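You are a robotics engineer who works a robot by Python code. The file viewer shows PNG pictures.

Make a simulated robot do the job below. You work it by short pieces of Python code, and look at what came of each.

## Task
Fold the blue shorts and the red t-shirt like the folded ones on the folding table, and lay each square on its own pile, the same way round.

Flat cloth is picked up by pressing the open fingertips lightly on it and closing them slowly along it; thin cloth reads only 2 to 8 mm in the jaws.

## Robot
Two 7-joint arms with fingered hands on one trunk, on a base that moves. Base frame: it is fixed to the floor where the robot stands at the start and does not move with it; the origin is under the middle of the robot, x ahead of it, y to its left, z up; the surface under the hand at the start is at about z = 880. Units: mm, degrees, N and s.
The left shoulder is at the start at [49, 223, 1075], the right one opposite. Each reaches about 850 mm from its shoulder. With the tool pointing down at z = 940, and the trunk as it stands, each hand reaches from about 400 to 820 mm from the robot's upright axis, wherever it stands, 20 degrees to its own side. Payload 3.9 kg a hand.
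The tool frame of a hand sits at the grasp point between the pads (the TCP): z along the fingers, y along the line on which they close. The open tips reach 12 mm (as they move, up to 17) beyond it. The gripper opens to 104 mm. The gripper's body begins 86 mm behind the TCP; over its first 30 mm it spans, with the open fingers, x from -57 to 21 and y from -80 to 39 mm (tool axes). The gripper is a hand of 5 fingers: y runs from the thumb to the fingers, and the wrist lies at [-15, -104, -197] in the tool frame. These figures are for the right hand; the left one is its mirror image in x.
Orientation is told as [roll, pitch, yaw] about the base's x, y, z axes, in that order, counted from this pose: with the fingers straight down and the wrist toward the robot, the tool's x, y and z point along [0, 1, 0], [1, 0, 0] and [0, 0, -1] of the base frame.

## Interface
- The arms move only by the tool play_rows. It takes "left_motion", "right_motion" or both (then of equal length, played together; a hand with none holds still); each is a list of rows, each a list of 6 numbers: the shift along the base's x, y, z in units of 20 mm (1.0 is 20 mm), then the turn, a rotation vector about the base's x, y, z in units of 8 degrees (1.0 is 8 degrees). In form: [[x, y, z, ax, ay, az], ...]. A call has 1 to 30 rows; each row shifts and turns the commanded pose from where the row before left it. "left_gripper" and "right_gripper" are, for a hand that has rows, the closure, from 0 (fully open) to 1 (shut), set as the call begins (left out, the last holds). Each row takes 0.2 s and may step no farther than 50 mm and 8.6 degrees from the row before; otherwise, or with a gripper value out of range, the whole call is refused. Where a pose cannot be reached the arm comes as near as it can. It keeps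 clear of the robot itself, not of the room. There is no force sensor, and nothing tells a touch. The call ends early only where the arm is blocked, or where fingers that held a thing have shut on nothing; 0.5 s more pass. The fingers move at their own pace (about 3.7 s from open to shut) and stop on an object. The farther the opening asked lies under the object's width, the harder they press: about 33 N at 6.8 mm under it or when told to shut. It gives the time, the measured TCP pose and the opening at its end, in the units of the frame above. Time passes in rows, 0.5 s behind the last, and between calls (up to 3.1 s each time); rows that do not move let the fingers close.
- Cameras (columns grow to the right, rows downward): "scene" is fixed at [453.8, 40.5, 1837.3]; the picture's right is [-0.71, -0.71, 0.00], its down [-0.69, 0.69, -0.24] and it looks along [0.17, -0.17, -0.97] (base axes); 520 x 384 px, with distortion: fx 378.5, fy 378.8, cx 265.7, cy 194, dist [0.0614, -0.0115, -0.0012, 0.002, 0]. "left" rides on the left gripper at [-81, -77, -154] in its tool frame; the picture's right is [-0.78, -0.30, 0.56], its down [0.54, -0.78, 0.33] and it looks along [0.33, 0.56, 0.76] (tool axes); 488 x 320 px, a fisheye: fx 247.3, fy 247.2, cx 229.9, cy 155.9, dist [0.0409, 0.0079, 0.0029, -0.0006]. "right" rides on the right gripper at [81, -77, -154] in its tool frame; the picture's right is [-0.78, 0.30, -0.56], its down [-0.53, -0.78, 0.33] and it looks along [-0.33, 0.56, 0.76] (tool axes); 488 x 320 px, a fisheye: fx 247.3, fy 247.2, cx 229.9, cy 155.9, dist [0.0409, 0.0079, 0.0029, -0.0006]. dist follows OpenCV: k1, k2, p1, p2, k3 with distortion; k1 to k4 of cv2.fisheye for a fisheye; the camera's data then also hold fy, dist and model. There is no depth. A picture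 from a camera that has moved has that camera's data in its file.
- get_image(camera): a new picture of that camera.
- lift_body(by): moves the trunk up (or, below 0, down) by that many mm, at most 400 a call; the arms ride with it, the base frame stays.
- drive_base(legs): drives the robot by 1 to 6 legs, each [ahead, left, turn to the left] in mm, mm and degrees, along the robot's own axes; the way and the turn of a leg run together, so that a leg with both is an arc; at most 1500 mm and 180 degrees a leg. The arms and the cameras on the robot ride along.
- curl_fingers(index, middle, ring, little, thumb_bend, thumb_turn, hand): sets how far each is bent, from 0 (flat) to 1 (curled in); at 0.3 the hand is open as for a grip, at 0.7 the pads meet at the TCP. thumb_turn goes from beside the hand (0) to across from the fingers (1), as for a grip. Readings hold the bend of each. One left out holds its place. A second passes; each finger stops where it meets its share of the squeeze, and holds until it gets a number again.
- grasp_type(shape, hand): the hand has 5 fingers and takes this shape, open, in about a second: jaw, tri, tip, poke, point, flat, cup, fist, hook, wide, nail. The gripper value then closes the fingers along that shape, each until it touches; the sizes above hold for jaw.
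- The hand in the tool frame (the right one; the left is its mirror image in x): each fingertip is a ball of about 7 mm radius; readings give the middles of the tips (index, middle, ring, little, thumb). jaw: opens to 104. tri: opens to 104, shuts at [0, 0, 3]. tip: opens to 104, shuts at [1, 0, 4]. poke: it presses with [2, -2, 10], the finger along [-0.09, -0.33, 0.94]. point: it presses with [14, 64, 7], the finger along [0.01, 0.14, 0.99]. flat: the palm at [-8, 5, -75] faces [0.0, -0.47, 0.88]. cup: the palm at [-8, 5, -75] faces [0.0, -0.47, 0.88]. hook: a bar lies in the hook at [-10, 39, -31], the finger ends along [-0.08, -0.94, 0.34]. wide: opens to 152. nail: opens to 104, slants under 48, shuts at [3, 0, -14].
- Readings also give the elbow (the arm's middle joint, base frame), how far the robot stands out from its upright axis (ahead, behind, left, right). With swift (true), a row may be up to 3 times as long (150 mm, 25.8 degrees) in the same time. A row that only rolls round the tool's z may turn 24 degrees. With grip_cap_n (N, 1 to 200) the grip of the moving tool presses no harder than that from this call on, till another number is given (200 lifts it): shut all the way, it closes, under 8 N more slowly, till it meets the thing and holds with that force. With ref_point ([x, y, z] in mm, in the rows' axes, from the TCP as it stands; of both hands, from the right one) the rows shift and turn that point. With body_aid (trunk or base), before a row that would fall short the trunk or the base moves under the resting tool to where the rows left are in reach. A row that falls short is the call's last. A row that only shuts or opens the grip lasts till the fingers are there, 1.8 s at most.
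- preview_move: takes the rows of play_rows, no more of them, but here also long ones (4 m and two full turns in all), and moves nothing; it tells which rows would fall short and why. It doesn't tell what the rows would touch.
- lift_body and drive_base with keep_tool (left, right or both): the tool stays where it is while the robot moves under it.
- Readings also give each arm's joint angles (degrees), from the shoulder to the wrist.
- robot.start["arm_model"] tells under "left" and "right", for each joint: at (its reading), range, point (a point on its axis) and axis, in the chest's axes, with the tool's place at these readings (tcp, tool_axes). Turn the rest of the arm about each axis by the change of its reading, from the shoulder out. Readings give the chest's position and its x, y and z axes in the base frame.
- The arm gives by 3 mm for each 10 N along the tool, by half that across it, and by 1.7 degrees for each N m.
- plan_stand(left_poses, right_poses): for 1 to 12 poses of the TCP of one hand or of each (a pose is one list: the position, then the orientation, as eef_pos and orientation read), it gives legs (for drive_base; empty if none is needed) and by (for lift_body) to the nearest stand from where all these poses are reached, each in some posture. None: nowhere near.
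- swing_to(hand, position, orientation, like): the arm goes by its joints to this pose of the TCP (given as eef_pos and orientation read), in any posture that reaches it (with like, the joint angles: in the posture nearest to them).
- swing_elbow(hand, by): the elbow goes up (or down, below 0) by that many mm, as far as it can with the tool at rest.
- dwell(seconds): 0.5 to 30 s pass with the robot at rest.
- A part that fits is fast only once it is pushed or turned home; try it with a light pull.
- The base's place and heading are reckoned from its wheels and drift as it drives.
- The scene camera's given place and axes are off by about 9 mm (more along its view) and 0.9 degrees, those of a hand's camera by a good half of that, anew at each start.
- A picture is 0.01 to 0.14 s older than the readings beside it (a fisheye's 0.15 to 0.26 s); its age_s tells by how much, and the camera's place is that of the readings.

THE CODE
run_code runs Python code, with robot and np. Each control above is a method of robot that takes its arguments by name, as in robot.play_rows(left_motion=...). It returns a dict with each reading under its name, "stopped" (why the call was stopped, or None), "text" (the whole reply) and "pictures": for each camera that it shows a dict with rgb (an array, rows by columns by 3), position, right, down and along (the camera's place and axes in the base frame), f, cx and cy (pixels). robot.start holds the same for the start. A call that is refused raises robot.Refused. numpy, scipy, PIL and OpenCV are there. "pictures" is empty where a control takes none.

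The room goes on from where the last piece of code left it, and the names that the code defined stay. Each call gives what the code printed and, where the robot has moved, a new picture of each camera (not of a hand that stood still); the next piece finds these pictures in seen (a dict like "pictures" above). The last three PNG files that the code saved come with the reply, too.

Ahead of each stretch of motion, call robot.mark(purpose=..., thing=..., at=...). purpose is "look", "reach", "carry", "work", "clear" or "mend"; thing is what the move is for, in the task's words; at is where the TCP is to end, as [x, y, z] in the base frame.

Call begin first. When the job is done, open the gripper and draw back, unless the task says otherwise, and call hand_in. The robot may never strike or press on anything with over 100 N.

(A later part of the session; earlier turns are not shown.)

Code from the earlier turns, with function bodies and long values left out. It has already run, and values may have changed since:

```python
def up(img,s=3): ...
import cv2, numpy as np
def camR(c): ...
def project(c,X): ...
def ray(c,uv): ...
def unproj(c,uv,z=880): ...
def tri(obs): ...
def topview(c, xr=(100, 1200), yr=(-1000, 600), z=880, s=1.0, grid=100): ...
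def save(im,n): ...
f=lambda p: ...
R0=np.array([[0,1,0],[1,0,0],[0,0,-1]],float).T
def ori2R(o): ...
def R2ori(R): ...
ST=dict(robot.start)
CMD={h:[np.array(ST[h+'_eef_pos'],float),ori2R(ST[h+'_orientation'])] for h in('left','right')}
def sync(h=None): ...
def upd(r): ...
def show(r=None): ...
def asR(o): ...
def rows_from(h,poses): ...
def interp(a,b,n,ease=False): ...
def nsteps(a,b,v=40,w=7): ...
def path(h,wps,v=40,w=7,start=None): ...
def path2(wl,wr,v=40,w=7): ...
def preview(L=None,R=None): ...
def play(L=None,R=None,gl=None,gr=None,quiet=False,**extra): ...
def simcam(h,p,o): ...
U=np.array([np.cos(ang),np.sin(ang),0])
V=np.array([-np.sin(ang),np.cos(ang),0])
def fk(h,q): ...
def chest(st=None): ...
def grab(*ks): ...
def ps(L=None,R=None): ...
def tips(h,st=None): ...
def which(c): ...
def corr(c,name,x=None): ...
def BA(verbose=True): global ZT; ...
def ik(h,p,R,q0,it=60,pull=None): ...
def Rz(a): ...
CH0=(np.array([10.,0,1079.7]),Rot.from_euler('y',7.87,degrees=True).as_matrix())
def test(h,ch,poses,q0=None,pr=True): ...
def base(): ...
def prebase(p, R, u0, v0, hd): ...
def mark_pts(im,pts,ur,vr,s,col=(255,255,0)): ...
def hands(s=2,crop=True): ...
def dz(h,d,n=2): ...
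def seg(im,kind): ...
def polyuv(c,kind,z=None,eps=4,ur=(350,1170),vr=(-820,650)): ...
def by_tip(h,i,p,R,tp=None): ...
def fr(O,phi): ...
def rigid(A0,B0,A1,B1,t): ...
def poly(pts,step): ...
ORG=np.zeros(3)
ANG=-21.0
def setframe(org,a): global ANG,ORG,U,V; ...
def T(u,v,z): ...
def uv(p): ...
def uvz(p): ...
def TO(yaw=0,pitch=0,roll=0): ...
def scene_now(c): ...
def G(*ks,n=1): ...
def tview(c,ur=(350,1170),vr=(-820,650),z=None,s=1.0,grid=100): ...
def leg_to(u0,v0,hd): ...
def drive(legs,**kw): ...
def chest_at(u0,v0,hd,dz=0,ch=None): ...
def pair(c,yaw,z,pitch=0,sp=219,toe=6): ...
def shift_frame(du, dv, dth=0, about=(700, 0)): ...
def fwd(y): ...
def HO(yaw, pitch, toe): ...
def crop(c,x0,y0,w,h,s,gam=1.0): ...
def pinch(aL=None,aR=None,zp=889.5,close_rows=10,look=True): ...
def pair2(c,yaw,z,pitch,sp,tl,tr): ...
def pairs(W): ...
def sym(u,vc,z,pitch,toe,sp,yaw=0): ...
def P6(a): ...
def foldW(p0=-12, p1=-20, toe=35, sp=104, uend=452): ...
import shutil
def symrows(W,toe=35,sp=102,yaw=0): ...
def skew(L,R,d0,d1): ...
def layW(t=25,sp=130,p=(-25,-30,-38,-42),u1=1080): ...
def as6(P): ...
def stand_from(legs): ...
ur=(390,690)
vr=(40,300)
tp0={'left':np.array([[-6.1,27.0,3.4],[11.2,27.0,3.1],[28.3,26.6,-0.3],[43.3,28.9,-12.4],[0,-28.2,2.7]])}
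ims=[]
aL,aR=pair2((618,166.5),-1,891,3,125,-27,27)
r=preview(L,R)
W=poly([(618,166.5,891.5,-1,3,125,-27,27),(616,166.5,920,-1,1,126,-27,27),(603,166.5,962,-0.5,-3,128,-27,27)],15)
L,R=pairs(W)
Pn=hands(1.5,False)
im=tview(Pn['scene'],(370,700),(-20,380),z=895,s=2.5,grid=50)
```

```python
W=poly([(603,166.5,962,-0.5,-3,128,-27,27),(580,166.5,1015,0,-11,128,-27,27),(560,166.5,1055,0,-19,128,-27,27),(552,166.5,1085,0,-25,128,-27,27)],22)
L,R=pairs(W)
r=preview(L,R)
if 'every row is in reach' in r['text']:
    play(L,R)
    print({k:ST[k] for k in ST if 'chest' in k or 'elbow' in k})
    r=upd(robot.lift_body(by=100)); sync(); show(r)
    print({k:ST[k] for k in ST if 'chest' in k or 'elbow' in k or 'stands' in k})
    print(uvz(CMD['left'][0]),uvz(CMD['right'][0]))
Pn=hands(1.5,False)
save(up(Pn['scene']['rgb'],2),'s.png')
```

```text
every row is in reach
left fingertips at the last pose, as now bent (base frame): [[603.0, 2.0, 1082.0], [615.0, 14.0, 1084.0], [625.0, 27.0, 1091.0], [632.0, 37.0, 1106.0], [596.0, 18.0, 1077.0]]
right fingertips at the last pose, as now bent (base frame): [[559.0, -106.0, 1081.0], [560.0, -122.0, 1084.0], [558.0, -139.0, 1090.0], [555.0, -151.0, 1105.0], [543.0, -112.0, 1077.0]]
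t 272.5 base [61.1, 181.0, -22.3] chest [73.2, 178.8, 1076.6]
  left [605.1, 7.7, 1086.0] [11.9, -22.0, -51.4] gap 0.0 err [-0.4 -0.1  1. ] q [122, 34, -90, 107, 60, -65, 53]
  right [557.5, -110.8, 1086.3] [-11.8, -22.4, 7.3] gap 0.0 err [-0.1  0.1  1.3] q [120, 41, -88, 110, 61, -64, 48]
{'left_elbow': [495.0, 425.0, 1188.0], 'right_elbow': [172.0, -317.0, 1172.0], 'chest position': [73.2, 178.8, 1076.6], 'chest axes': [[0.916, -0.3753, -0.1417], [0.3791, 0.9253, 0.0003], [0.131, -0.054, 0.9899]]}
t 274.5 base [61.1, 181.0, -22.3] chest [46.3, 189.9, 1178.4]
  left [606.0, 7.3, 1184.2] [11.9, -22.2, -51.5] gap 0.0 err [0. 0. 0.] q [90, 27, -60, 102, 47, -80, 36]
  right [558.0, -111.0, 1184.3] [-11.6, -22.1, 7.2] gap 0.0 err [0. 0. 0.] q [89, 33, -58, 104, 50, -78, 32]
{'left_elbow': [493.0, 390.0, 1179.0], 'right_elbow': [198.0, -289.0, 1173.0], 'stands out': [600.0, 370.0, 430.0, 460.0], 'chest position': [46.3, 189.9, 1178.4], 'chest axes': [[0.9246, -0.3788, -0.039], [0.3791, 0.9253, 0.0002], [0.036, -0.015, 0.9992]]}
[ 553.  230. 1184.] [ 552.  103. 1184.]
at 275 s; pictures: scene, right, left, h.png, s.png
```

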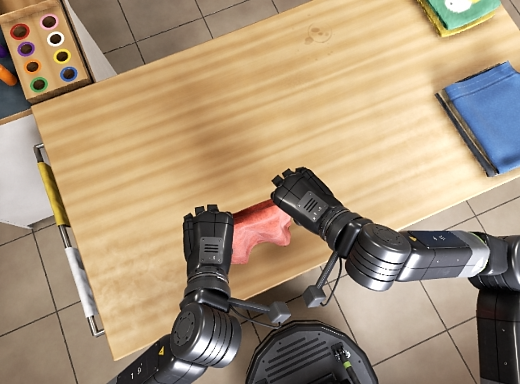

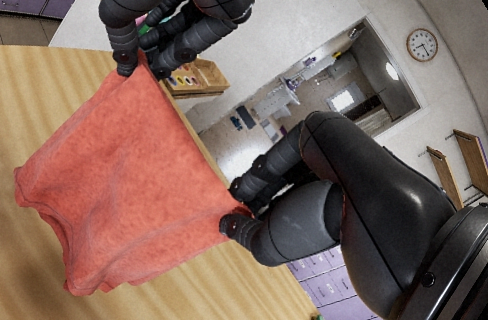

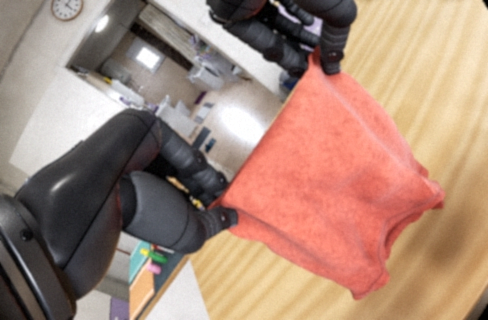

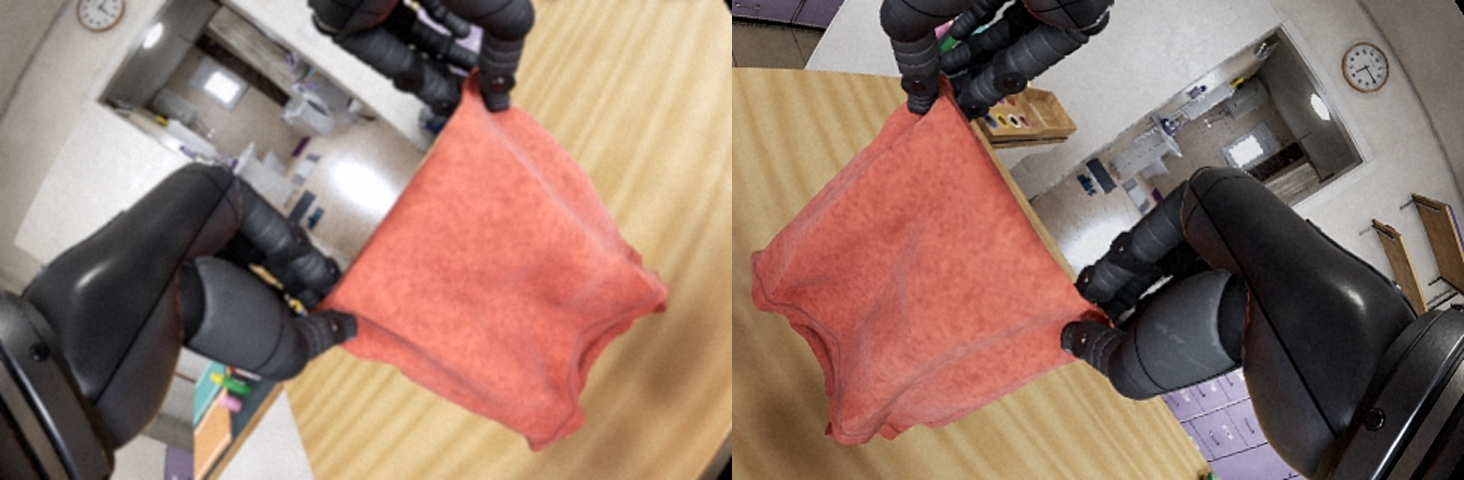

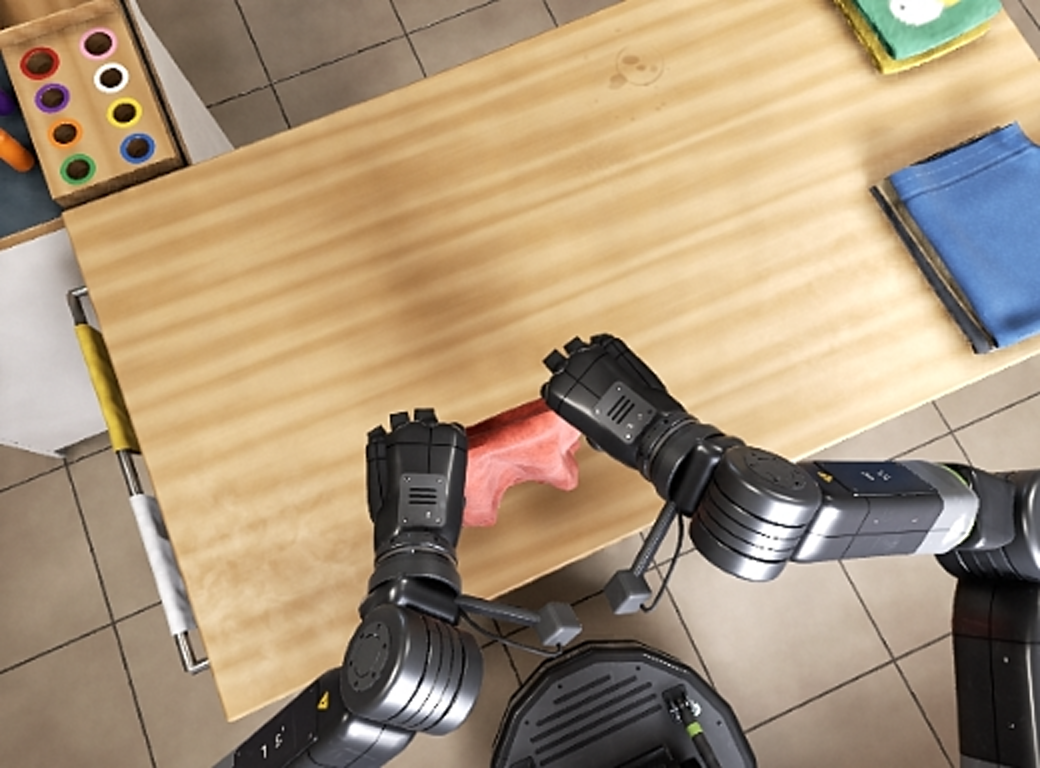

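```python
Pn=G(n=3)
save(np.hstack([crop(Pn['left'],290,140,190,175,4,0.9),crop(Pn['right'],0,140,190,175,4,0.9)]),'a.png')
b=base(); Z=Rz(b[2]); CH1=(Z.T@(np.array(ST['chest position'])-[b[0],b[1],0]),Z.T@np.array(ST['chest axes']).T)
print(CH0,CH1)
for st in [(520,-1040,25),(550,-1040,28),(580,-1040,30),(600,-1050,35),(640,-1040,35)]:
    print(st); ch=chest_at(*st,ch=CH1); L,R=pairs(layW(27,128,u1=1090))
    test('left',ch,L,q0=ST['left_joint angles']); test('right',ch,R,q0=ST['right_joint angles'])
```

```text
(array([  10. ,    0. , 1079.7]), array([[ 0.99058129,  0.        ,  0.1369259 ],
       [ 0.        ,  1.        ,  0.        ],
       [-0.1369259 ,  0.        ,  0.99058129]])) (array([ -17.07026365,    2.61841533, 1178.4       ]), array([[ 9.99186899e-01, -3.63780172e-04,  3.89993923e-02],
       [ 3.75723776e-04,  9.99948382e-01, -2.17724033e-04],
       [-3.90000000e-02,  2.00000000e-04,  9.99200000e-01]]))
(520, -1040, 25)
l [1087. -566.] 1140 e 0 0 q [85, 27, -45, 54, 81, -62, -38] marg 50 elb [ 655. -575.] 1153
l [1007. -570.] 1075 e 0 0 q [64, 43, -38, 84, 80, -54, -30] marg 60 elb [ 557. -535.] 1073
l [ 937. -574.] 1000 e 0 0 q [36, 52, -24, 101, 82, -39, -38] marg 43 elb [ 456. -542.] 1012
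l [ 892. -576.] 950 e 0 0 q [14, 46, -6, 106, 85, -39, -53] marg 38 elb [ 407. -585.] 956
r [1093. -694.] 1140 e 0 0 q [102, -3, -85, 60, 40, -75, 58] marg 20 elb [  908. -1061.] 1235
r [1013. -698.] 1075 e 0 0 q [99, -2, -94, 80, 33, -85, 77] marg 21 elb [  912. -1062.] 1218
r [ 943. -702.] 1000 e 0 0 q [91, -8, -102, 89, 19, -98, 88] marg 15 elb [  896. -1034.] 1166
r [ 898. -704.] 950 e 0 0 q [44, -13, -72, 88, -38, -94, 52] marg 10 elb [  788. -1052.] 949
(550, -1040, 28)
l [1087. -566.] 1140 e 0 0 q [84, 28, -47, 59, 83, -62, -35] marg 51 elb [ 656. -566.] 1147
l [1007. -570.] 1075 e 0 0 q [63, 44, -39, 88, 81, -54, -30] marg 56 elb [ 557. -533.] 1072
l [ 937. -574.] 1000 e 0 0 q [34, 52, -24, 103, 83, -40, -39] marg 41 elb [ 457. -547.] 1009
l [ 892. -576.] 950 e 0 0 q [13, 44, -5, 108, 86, -42, -55] marg 36 elb [ 413. -599.] 948
r [1093. -694.] 1140 e 0 0 q [105, 2, -89, 70, 43, -80, 65] marg 25 elb [  950. -1064.] 1250
r [1013. -698.] 1075 e 0 0 q [105, -1, -100, 86, 39, -88, 85] marg 22 elb [  942. -1050.] 1249
r [ 943. -702.] 1000 e 0 0 q [100, -10, -110, 93, 30, -100, 100] marg 13 elb [  915. -1006.] 1214
r [ 898. -704.] 950 e 0 0 q [89, -16, -112, 91, 19, -109, 100] marg 6 elb [ 895. -984.] 1150
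(580, -1040, 30)
l [1087. -566.] 1140 e 0 0 q [82, 31, -47, 66, 84, -62, -33] marg 53 elb [ 657. -555.] 1141
l [1007. -570.] 1075 e 0 0 q [62, 46, -39, 92, 82, -54, -29] marg 52 elb [ 558. -530.] 1071
l [ 937. -574.] 1000 e 0 0 q [31, 53, -21, 106, 85, -41, -40] marg 38 elb [ 458. -553.] 1008
l [ 892. -576.] 950 e 0 0 q [10, 43, -1, 110, 87, -45, -57] marg 34 elb [ 420. -614.] 940
r [1093. -694.] 1140 e 0 0 q [109, 4, -94, 77, 47, -83, 72] marg 27 elb [  981. -1062.] 1271
r [1013. -698.] 1075 e 0 0 q [110, -2, -105, 91, 45, -90, 92] marg 21 elb [  963. -1036.] 1275
r [ 943. -702.] 1000 e 0 0 q [105, -13, -114, 95, 38, -102, 107] marg 10 elb [ 929. -983.] 1237
r [ 898. -704.] 950 e 0 0 q [93, -20, -116, 93, 29, -111, 108] marg 3 elb [ 906. -957.] 1175
(600, -1050, 35)
l [1087. -566.] 1140 e 0 0 q [83, 26, -47, 62, 85, -63, -37] marg 49 elb [ 659. -574.] 1143
l [1007. -570.] 1075 e 0 0 q [63, 40, -39, 89, 84, -56, -33] marg 55 elb [ 562. -552.] 1066
l [ 937. -574.] 1000 e 0 0 q [34, 46, -20, 103, 86, -47, -46] marg 41 elb [ 470. -584.] 988
l [ 892. -576.] 950 e 0 0 q [15, 38, -2, 107, 88, -51, -61] marg 37 elb [ 436. -643.] 929
r [1093. -694.] 1140 e 0 0 q [113, 7, -99, 82, 51, -85, 78] marg 30 elb [ 1007. -1057.] 1290
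r [1013. -698.] 1075 e 0 0 q [114, -1, -109, 94, 50, -92, 98] marg 22 elb [  979. -1022.] 1296
r [ 943. -702.] 1000 e 0 0 q [109, -14, -117, 96, 45, -103, 112] marg 9 elb [ 935. -963.] 1257
r [ 898. -704.] 950 e 0 0 q [98, -21, -120, 93, 38, -112, 115] marg 2 elb [ 909. -934.] 1197
(640, -1040, 35)
l [1087. -566.] 1140 e 0 0 q [81, 33, -48, 75, 87, -63, -30] marg 52 elb [ 660. -544.] 1134
l [1007. -570.] 1075 e 0 0 q [60, 47, -38, 98, 86, -55, -30] marg 46 elb [ 560. -534.] 1067
l [ 937. -574.] 1000 e 0 0 q [26, 51, -16, 111, 88, -45, -45] marg 33 elb [ 466. -576.] 994
l [ 892. -576.] 950 e 0 0 q [6, 39, 5, 113, 90, -53, -61] marg 31 elb [ 441. -650.] 925
r [1093. -694.] 1140 e 0 0 q [118, 6, -103, 88, 56, -87, 85] marg 28 elb [ 1034. -1047.] 1317
r [1013. -698.] 1075 e 0 0 q [120, -5, -111, 98, 56, -93, 105] marg 18 elb [  995. -1001.] 1321
r [ 943. -702.] 1000 e 0 0 q [111, -19, -117, 99, 50, -106, 117] marg 4 elb [ 950. -939.] 1266
r [ 898. -704.] 950 e 20 2 q [97, -23, -118, 94, 41, -115, 117] marg 0 elb [ 942. -920.] 1194
at 276 s; pictures: a.png
```

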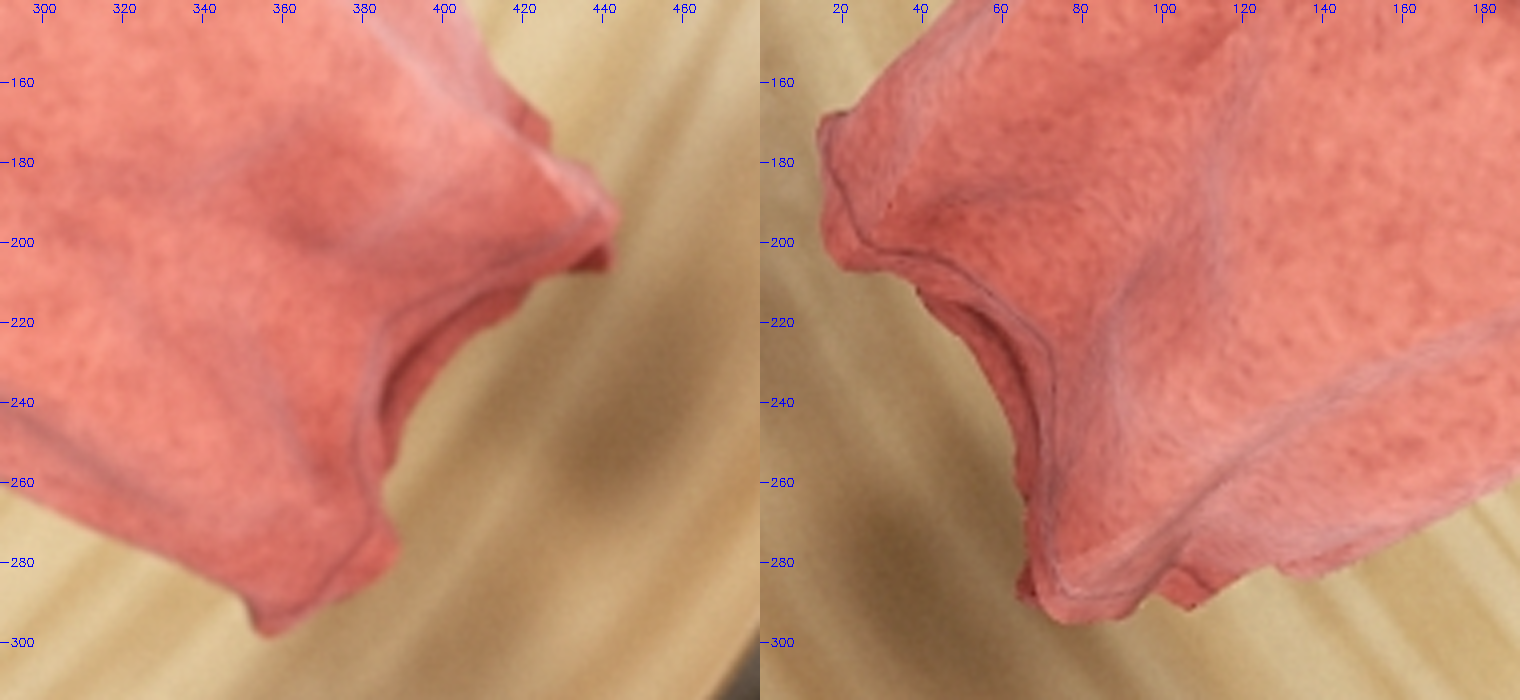

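```python
for a,b_ in [((444,193),(75,293)),((356,298),(15,170)),((380,245),(72,228)),((389,276),(22,206)),((441,206),(65,288))]:
    X,e=tri([(Pn['left'],a),(Pn['right'],b_)]); print(uvz(X).round(0),np.round(e,1))
# side-on rectified view of hanging packet
def fview(c,u,vr=(40,300),zr=(940,1210),s=2.5):
    zs=zr[1]-np.arange(int((zr[1]-zr[0])*s))/s; vs=vr[1]-np.arange(int((vr[1]-vr[0])*s))/s
    Vv,Zz=np.meshgrid(vs,zs); X=ORG+u*U+Vv[...,None]*V; X[...,2]=Zz
    p=project(c,X).astype(np.float32); return cv2.remap(np.ascontiguousarray(c['rgb']),p[...,0],p[...,1],cv2.INTER_CUBIC)
save(tview(Pn['scene'],(400,650),(20,320),z=1000,s=3,grid=50),'t.png')
# preview of the lay from a virtual stand: move the poses into the present robot frame
def virt(P,st):
    b=base(); B=np.array([b[0],b[1],0]); S=T(st[0],st[1],0); Z=Rz(b[2]-(st[2]+ANG))
    return [(B+Z@(p-S),Z@Rm) for p,Rm in P]
W=poly([(1110,-629,1184,3,-25,128,-27,27),(1105,-629,1125,3,-25,128,-27,27),(1030,-633,1080,3,-30,128,-27,27),(950,-637,1005,3,-36,128,-27,27),(905,-640,955,3,-40,128,-27,27),(870,-641,950,3,-25,140,-27,27)],40)
L,R=pairs(W)
for st in [(520,-1040,25),(550,-1040,28),(580,-1040,30)]:
    l,r_=virt(L,st),virt(R,st)
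    l=interp(CMD['left'],l[0],6)+l[1:]; r_=interp(CMD['right'],r_[0],6)+r_[1:]
    print(st); rr=preview(l,r_)
print([k for k in rr])
```

```text
[ 481.  110. 1017.] [0.3 0.3]
[ 492.  244. 1029.] [1.6 1.6]
[631. 186. 783.] [4.3 4.3]
[ 481.  207. 1026.] [0.4 0.4]
[483. 118. 998.] [1.3 1.3]
(520, -1040, 25)
every row is in reach
left fingertips at the last pose, as now bent (base frame): [[636.0, 239.0, 948.0], [652.0, 247.0, 950.0], [666.0, 255.0, 957.0], [676.0, 262.0, 972.0], [636.0, 258.0, 944.0]]
right fingertips at the last pose, as now bent (base frame): [[548.0, 149.0, 947.0], [541.0, 132.0, 949.0], [532.0, 118.0, 956.0], [525.0, 108.0, 971.0], [530.0, 148.0, 943.0]]
(550, -1040, 28)
every row is in reach
left fingertips at the last pose, as now bent (base frame): [[619.0, 232.0, 948.0], [635.0, 238.0, 950.0], [649.0, 246.0, 957.0], [660.0, 252.0, 972.0], [620.0, 250.0, 944.0]]
right fingertips at the last pose, as now bent (base frame): [[526.0, 146.0, 947.0], [518.0, 130.0, 949.0], [509.0, 117.0, 956.0], [502.0, 107.0, 971.0], [508.0, 146.0, 943.0]]
(580, -1040, 30)
every row is in reach
left fingertips at the last pose, as now bent (base frame): [[602.0, 236.0, 948.0], [618.0, 242.0, 950.0], [632.0, 249.0, 957.0], [644.0, 255.0, 972.0], [603.0, 254.0, 944.0]]
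right fingertips at the last pose, as now bent (base frame): [[506.0, 154.0, 947.0], [498.0, 138.0, 949.0], [488.0, 125.0, 956.0], [481.0, 115.0, 971.0], [488.0, 154.0, 943.0]]
['stopped', 'text', 'every row is in reach', 'left fingertips at the last pose, as now bent (base frame)', 'right fingertips at the last pose, as now bent (base frame)', 'pictures']
at 276 s; pictures: scene, t.png
```

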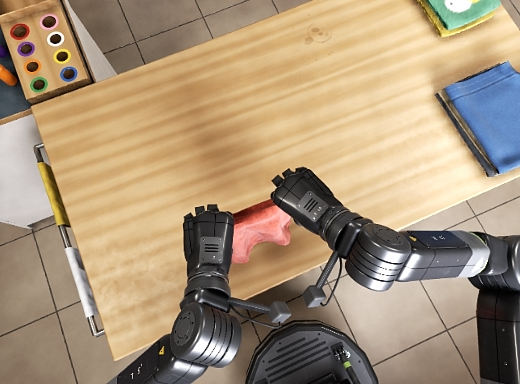

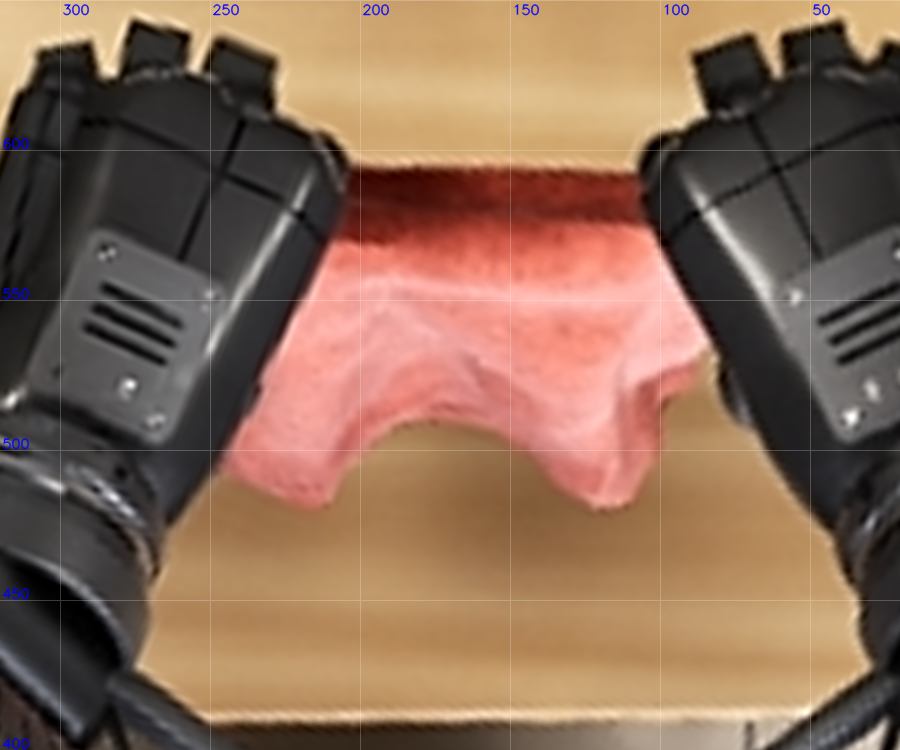

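```python
def probe(u0,v0,hd):
    S=T(u0,v0,0); Z=Rz(hd+ANG)
    def mk(s): return [list(S+Z@np.array([a,s*l,z]))+list(R2ori(Z@Rz(s*y)@R0)) for a,l,z,y in [(740,230,1050,0),(430,230,1050,0),(350,780,1050,50),(600,-120,1050,-30)]]
    legs,by=ps(mk(1),mk(-1)); return (stand_from(legs),by) if legs is not None else None
for st in [(60,-600,0),(90,-850,0),(130,-1000,0),(220,-1080,10),(380,-1070,20),(560,-1050,28),(560,-1200,28),(150,-1250,0)]:
    print(st,probe(*st))
def layP(du=0,dv=0):
    return [(1122+du,-628+dv,1184,3,-48,128,-27,27),(1124+du,-628+dv,1120,3,-50,128,-27,27),(1092+du,-630+dv,1068,3,-50,128,-27,27),(1040+du,-632+dv,1028,3,-48,128,-27,27),(980+du,-635+dv,992,3,-46,128,-27,27),(930+du,-638+dv,964,3,-44,128,-27,27),(902+du,-640+dv,950,3,-42,128,-27,27),(860+du,-642+dv,945,3,-22,140,-27,27)]
for st in [(520,-1045,25),(550,-1045,28),(580,-1045,30),(610,-1045,33)]:
    for du in (-20,0,20):
        L,R=pairs(poly(layP(du),40)); l,r_=virt(L,st),virt(R,st)
        l=interp(CMD['left'],l[0],6)+l[1:]; r_=interp(CMD['right'],r_[0],6)+r_[1:]
        rr=robot.preview_move(left_motion=rows_from('left',l),right_motion=rows_from('right',r_))
        print(st,du,rr['text'].split('\nleft fingertips')[0][:300])
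```

```text
(60, -600, 0) None
(90, -850, 0) ((array([ 127., -864.]), np.float64(-0.3)), -200.0)
(130, -1000, 0) ((array([  276., -1014.]), np.float64(-0.3)), -200.0)
(220, -1080, 10) None
(380, -1070, 20) ((array([  576., -1016.]), np.float64(14.7)), -200.0)
(560, -1050, 28) None
(560, -1200, 28) None
(150, -1250, 0) None
(520, -1045, 25) -20 every row is in reach
(520, -1045, 25) 0 every row is in reach
(520, -1045, 25) 20 every row is in reach
(550, -1045, 28) -20 every row is in reach
(550, -1045, 28) 0 every row is in reach
(550, -1045, 28) 20 every row is in reach
(580, -1045, 30) -20 every row is in reach
(580, -1045, 30) 0 every row is in reach
(580, -1045, 30) 20 every row is in reach
(610, -1045, 33) -20 right hand would fall short: row 15 (row 15: the arm would meet the robot's body; short by 35.0 mm and 17.0 degrees; another posture of the arm reaches the last pose; with body_aid the robot looks for a place from which the rows are in reach)
(610, -1045, 33) 0 every row is in reach
(610, -1045, 33) 20 every row is in reach
at 276 s; pictures: scene
```

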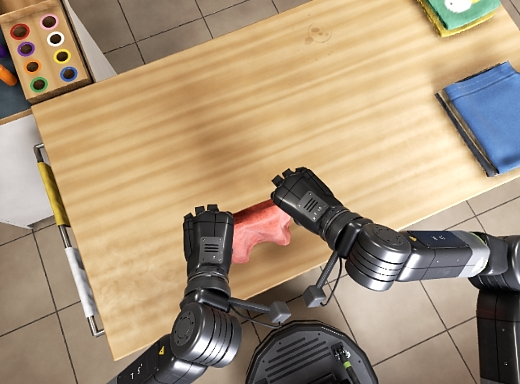

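```python
def legs_via(pts):
    b=base(); p=np.array([b[0],b[1],0.]); h=b[2]; out=[]
    for u0,v0,hd in pts:
        tgt=T(u0,v0,0); th=((hd+ANG)-h+180)%360-180
        d=Rz(-h)@(tgt-p); t=np.radians(th); k=1 if abs(t)<1e-6 else np.sin(t/2)/(t/2)
        d=Rz(-th/2)@d/k; out.append([float(d[0]),float(d[1]),float(th)]); p=tgt; h+=th
    return out
legs=legs_via([(85,-820,0),(230,-1055,10),(545,-1055,27)]); print(np.round(legs,1))
robot.mark(purpose='carry',thing='red t-shirt',at=[float(x) for x in T(902,-576,950)])
r=drive(legs)
print(uvz(CMD['left'][0]),uvz(CMD['right'][0]))
Pn=hands(1.5,False)
save(up(Pn['scene']['rgb'],2),'s.png')
```

```text
[[ 1.0530e+02 -1.0069e+03  3.0000e-01]
 [ 1.2410e+02 -2.4710e+02  1.0000e+01]
 [ 2.9980e+02 -1.0030e+02  1.7000e+01]]
t 285.8 base [112.7, -1184.4, 4.1] chest [96.8, -1190.2, 1178.4]
  left [679.5, -1103.9, 1184.2] [11.8, -22.1, -24.9] gap 0.0 err [0. 0. 0.] q [90, 26, -60, 101, 47, -80, 36]
  right [689.7, -1231.1, 1184.2] [-11.9, -22.1, 33.8] gap 0.0 err [0. 0. 0.] q [89, 33, -58, 103, 50, -78, 32]
  stand uv [  541.6 -1059.5] 26.1
[1037. -772. 1184.] [1094. -887. 1184.]
at 286 s; pictures: scene, right, left, h.png, s.png
```

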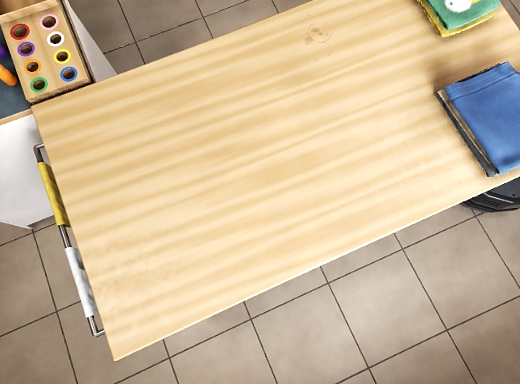

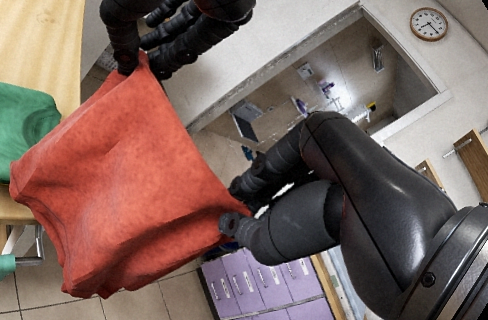

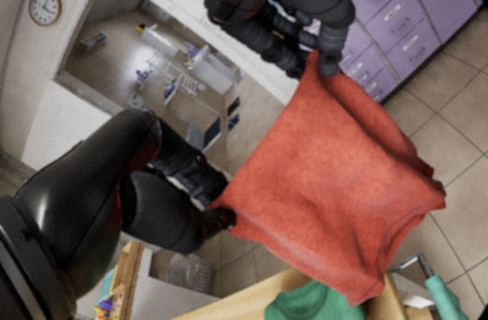

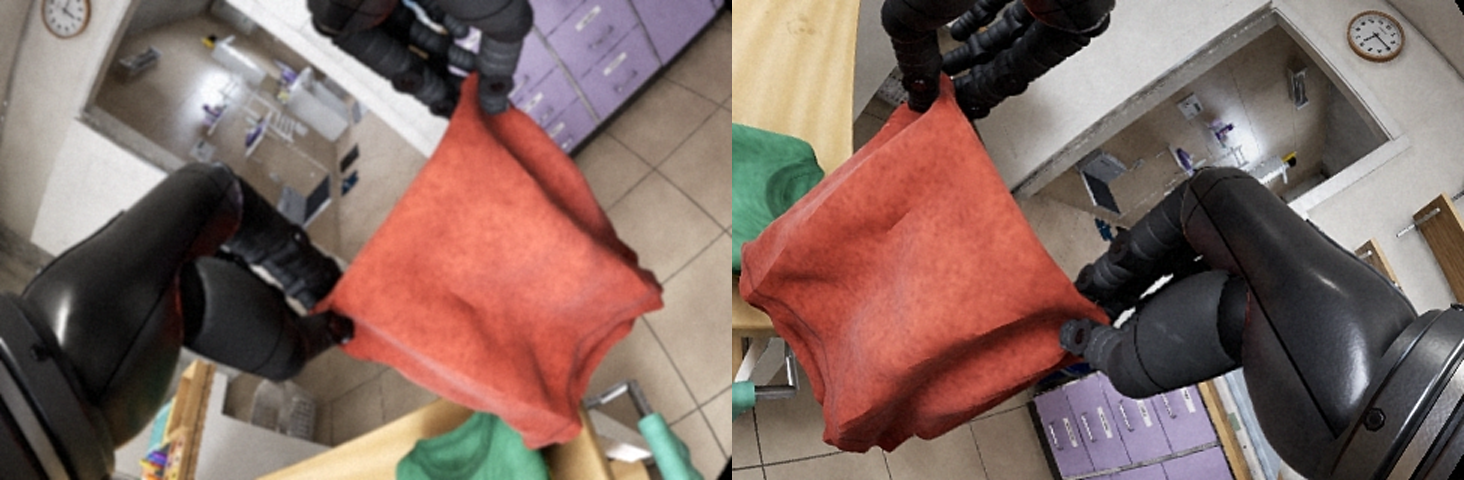

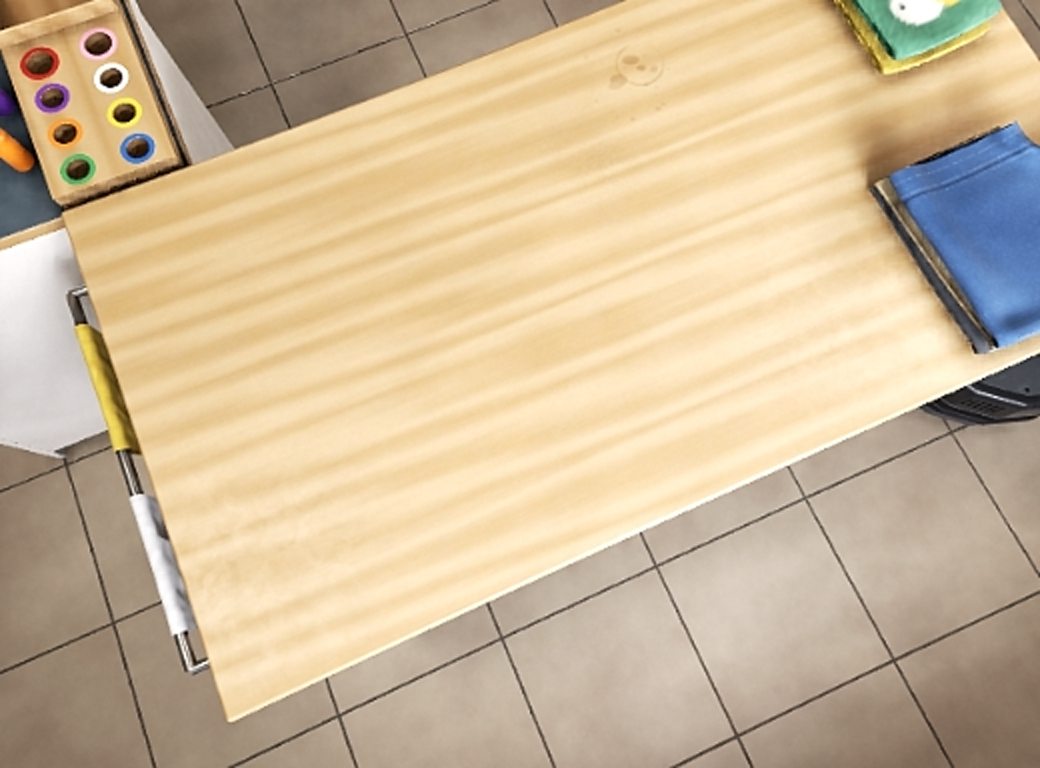

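```python
Pn=G(n=4); Pa=Pn
ur=(820,1200); vr=(-860,-400)
save(np.hstack([tview(Pn[h],ur,vr,z=880.5,s=1.7,grid=50) for h in('left','right')]),'t.png')
save(np.hstack([tview(Pn[h],ur,vr,z=916,s=1.7,grid=50) for h in('left','right')]),'t2.png')
save(np.hstack([crop(Pn['left'],200,220,260,100,3.5,0.8)[:350],crop(Pn['right'],0,60,100,100,3.5,0.8)]),'a.png')
```

```text
at 289 s; pictures: t.png, t2.png, a.png
```

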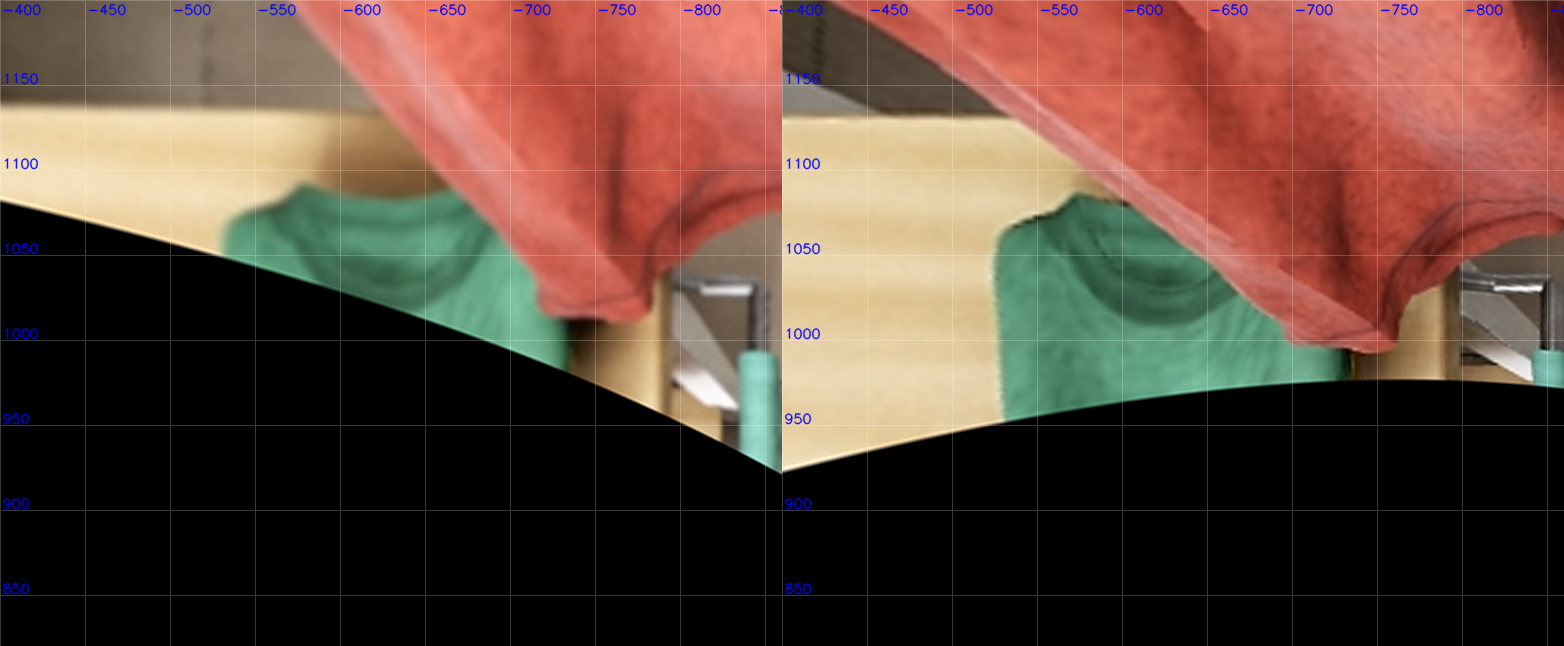

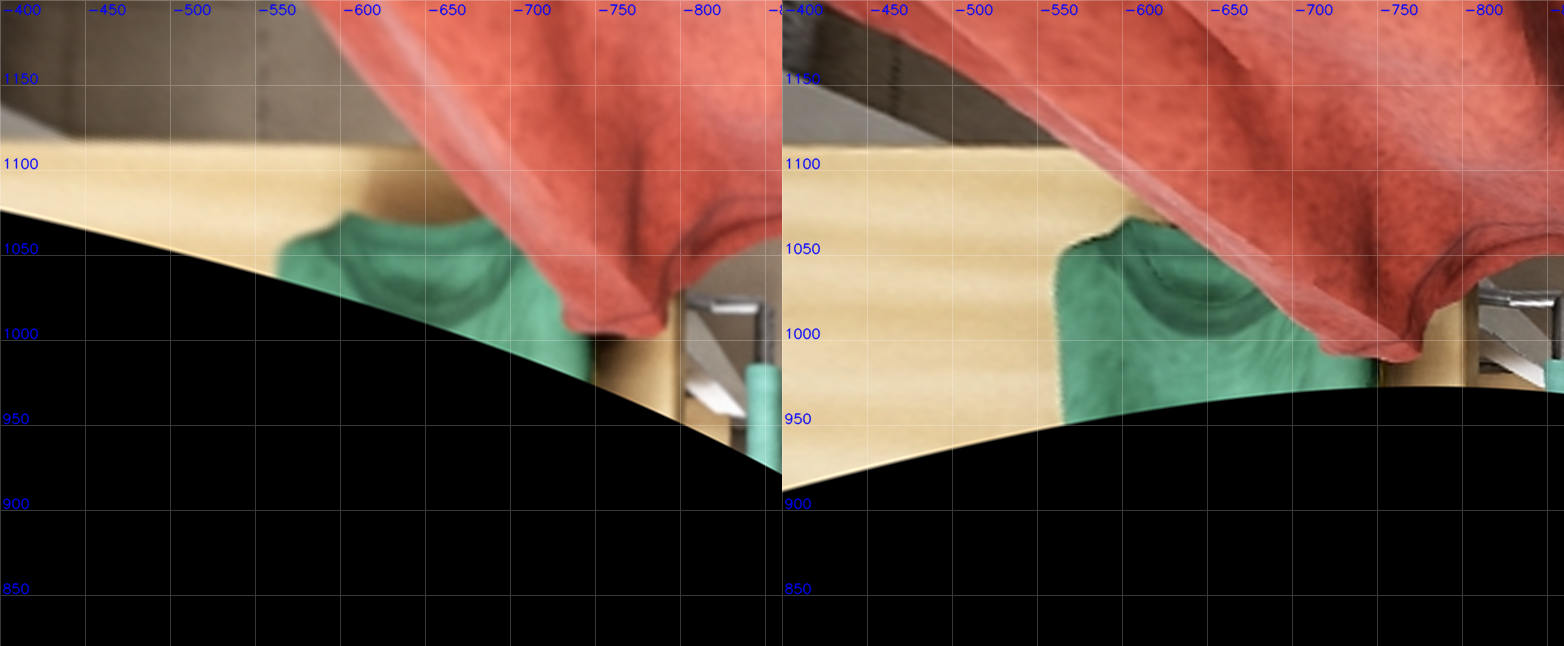

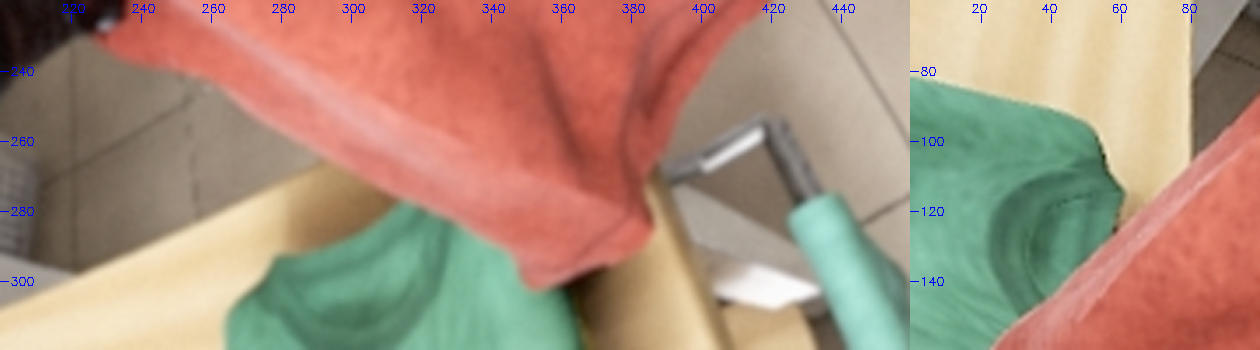

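```python
vc=lambda u:-652+(u-1040)*np.tan(np.radians(3))
aL,aR=pair2((1122,vc(1122)),3,1160,-50,128,-27,27)
L=interp(CMD['left'],aL,10,True); R=interp(CMD['right'],aR,10,True)
# keep the spacing true by interpolating the pair
t=np.arange(1,11)/10; t=0.5*t+0.5*(3*t*t-2*t**3)
c0=(uvz(CMD['left'][0])+uvz(CMD['right'][0]))/2
w0=np.array([c0[0],c0[1],c0[2],26.1,-25,128,-27,27]); w1=np.array([1122,vc(1122),1165,3,-50,128,-27,27])
L,R=pairs([w0+(w1-w0)*x for x in t])
r=preview(L,R)
if 'every row is in reach' in r['text']:
    play(L,R)
print({k:(uvz(np.array(ST[k])).round(0).tolist()) for k in ST if 'elbow' in k})
Pn=hands(1.5,False)
```

```text
every row is in reach
left fingertips at the last pose, as now bent (base frame): [[825.0, -967.0, 1163.0], [835.0, -954.0, 1168.0], [840.0, -939.0, 1176.0], [841.0, -926.0, 1190.0], [821.0, -950.0, 1155.0]]
right fingertips at the last pose, as now bent (base frame): [[788.0, -1074.0, 1163.0], [787.0, -1092.0, 1167.0], [782.0, -1107.0, 1175.0], [774.0, -1117.0, 1189.0], [774.0, -1083.0, 1154.0]]
t 291.9 base [112.8, -1184.4, 4.1] chest [96.4, -1188.1, 1177.8]
  left [824.8, -958.6, 1165.0] [28.4, -43.3, -57.3] gap 0.0 err [-1.1  0.9  0. ] q [76, 35, -48, 67, 95, -34, -50]
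  right [783.0, -1079.6, 1165.1] [-28.6, -43.1, 19.4] gap 0.0 err [-1.2  0.9  0.1] q [91, -2, -79, 70, 3, -80, 58]
{'left_elbow': [627.0, -577.0, 1114.0], 'right_elbow': [941.0, -1083.0, 1177.0]}
at 292 s; pictures: scene, right, left, h.png
```

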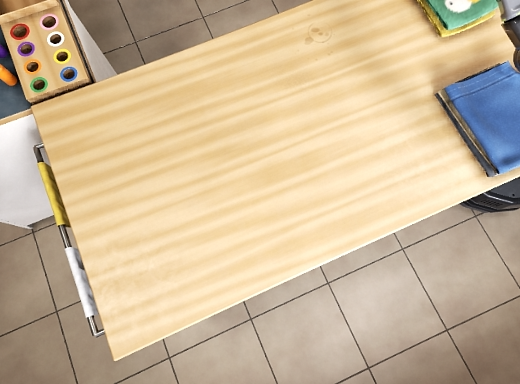

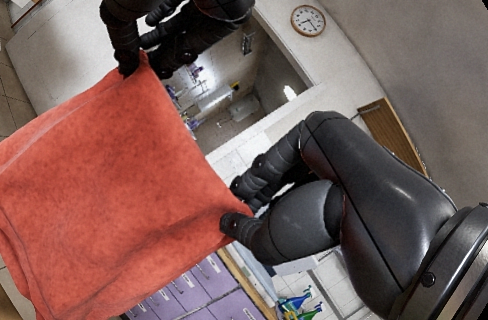

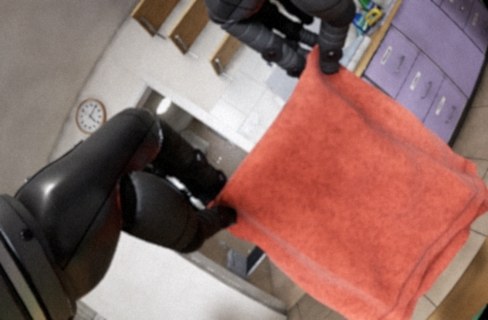

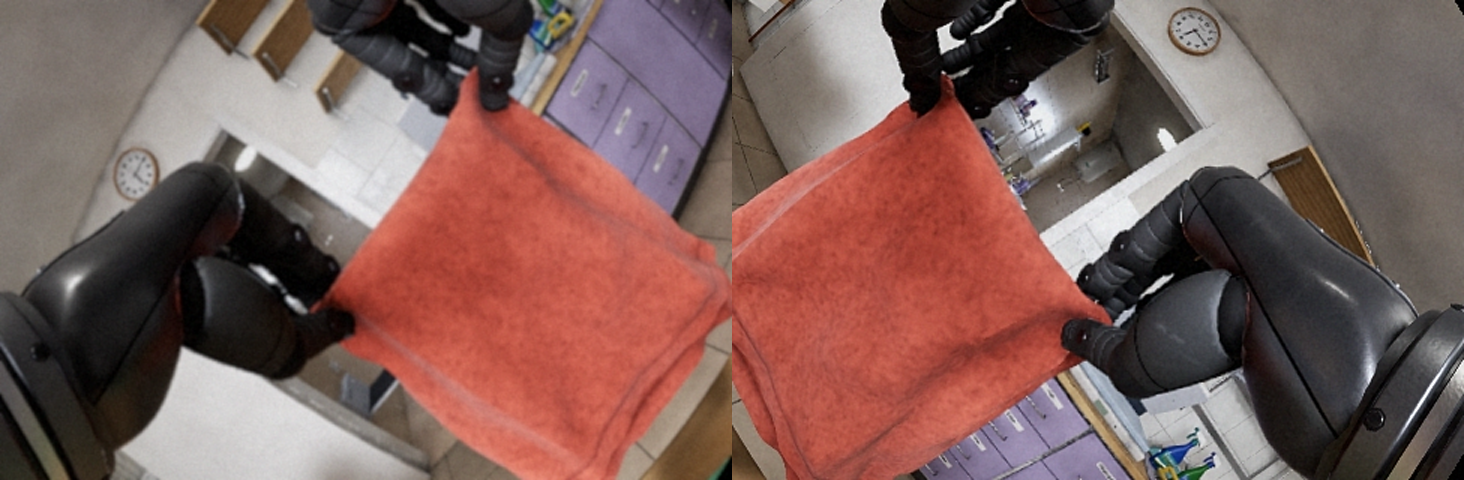

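```python
Pn=G(n=4)
save(np.hstack([crop(Pn['left'],318,140,170,180,4,0.9),crop(Pn['right'],0,140,170,180,4,0.9)]),'a.png')
ims=[np.hstack([fview(Pn[h],u,(-760,-540),(920,1100),1.7) for u in (1060,1080,1100,1120)]) for h in('left','right')]
save(np.vstack(ims),'b.png')
for h in('left','right'): print(uvz(Pn[h]['position']))
```

```text
[ 935. -635. 1177.]
[ 939. -680. 1180.]
at 293 s; pictures: a.png, b.png
```

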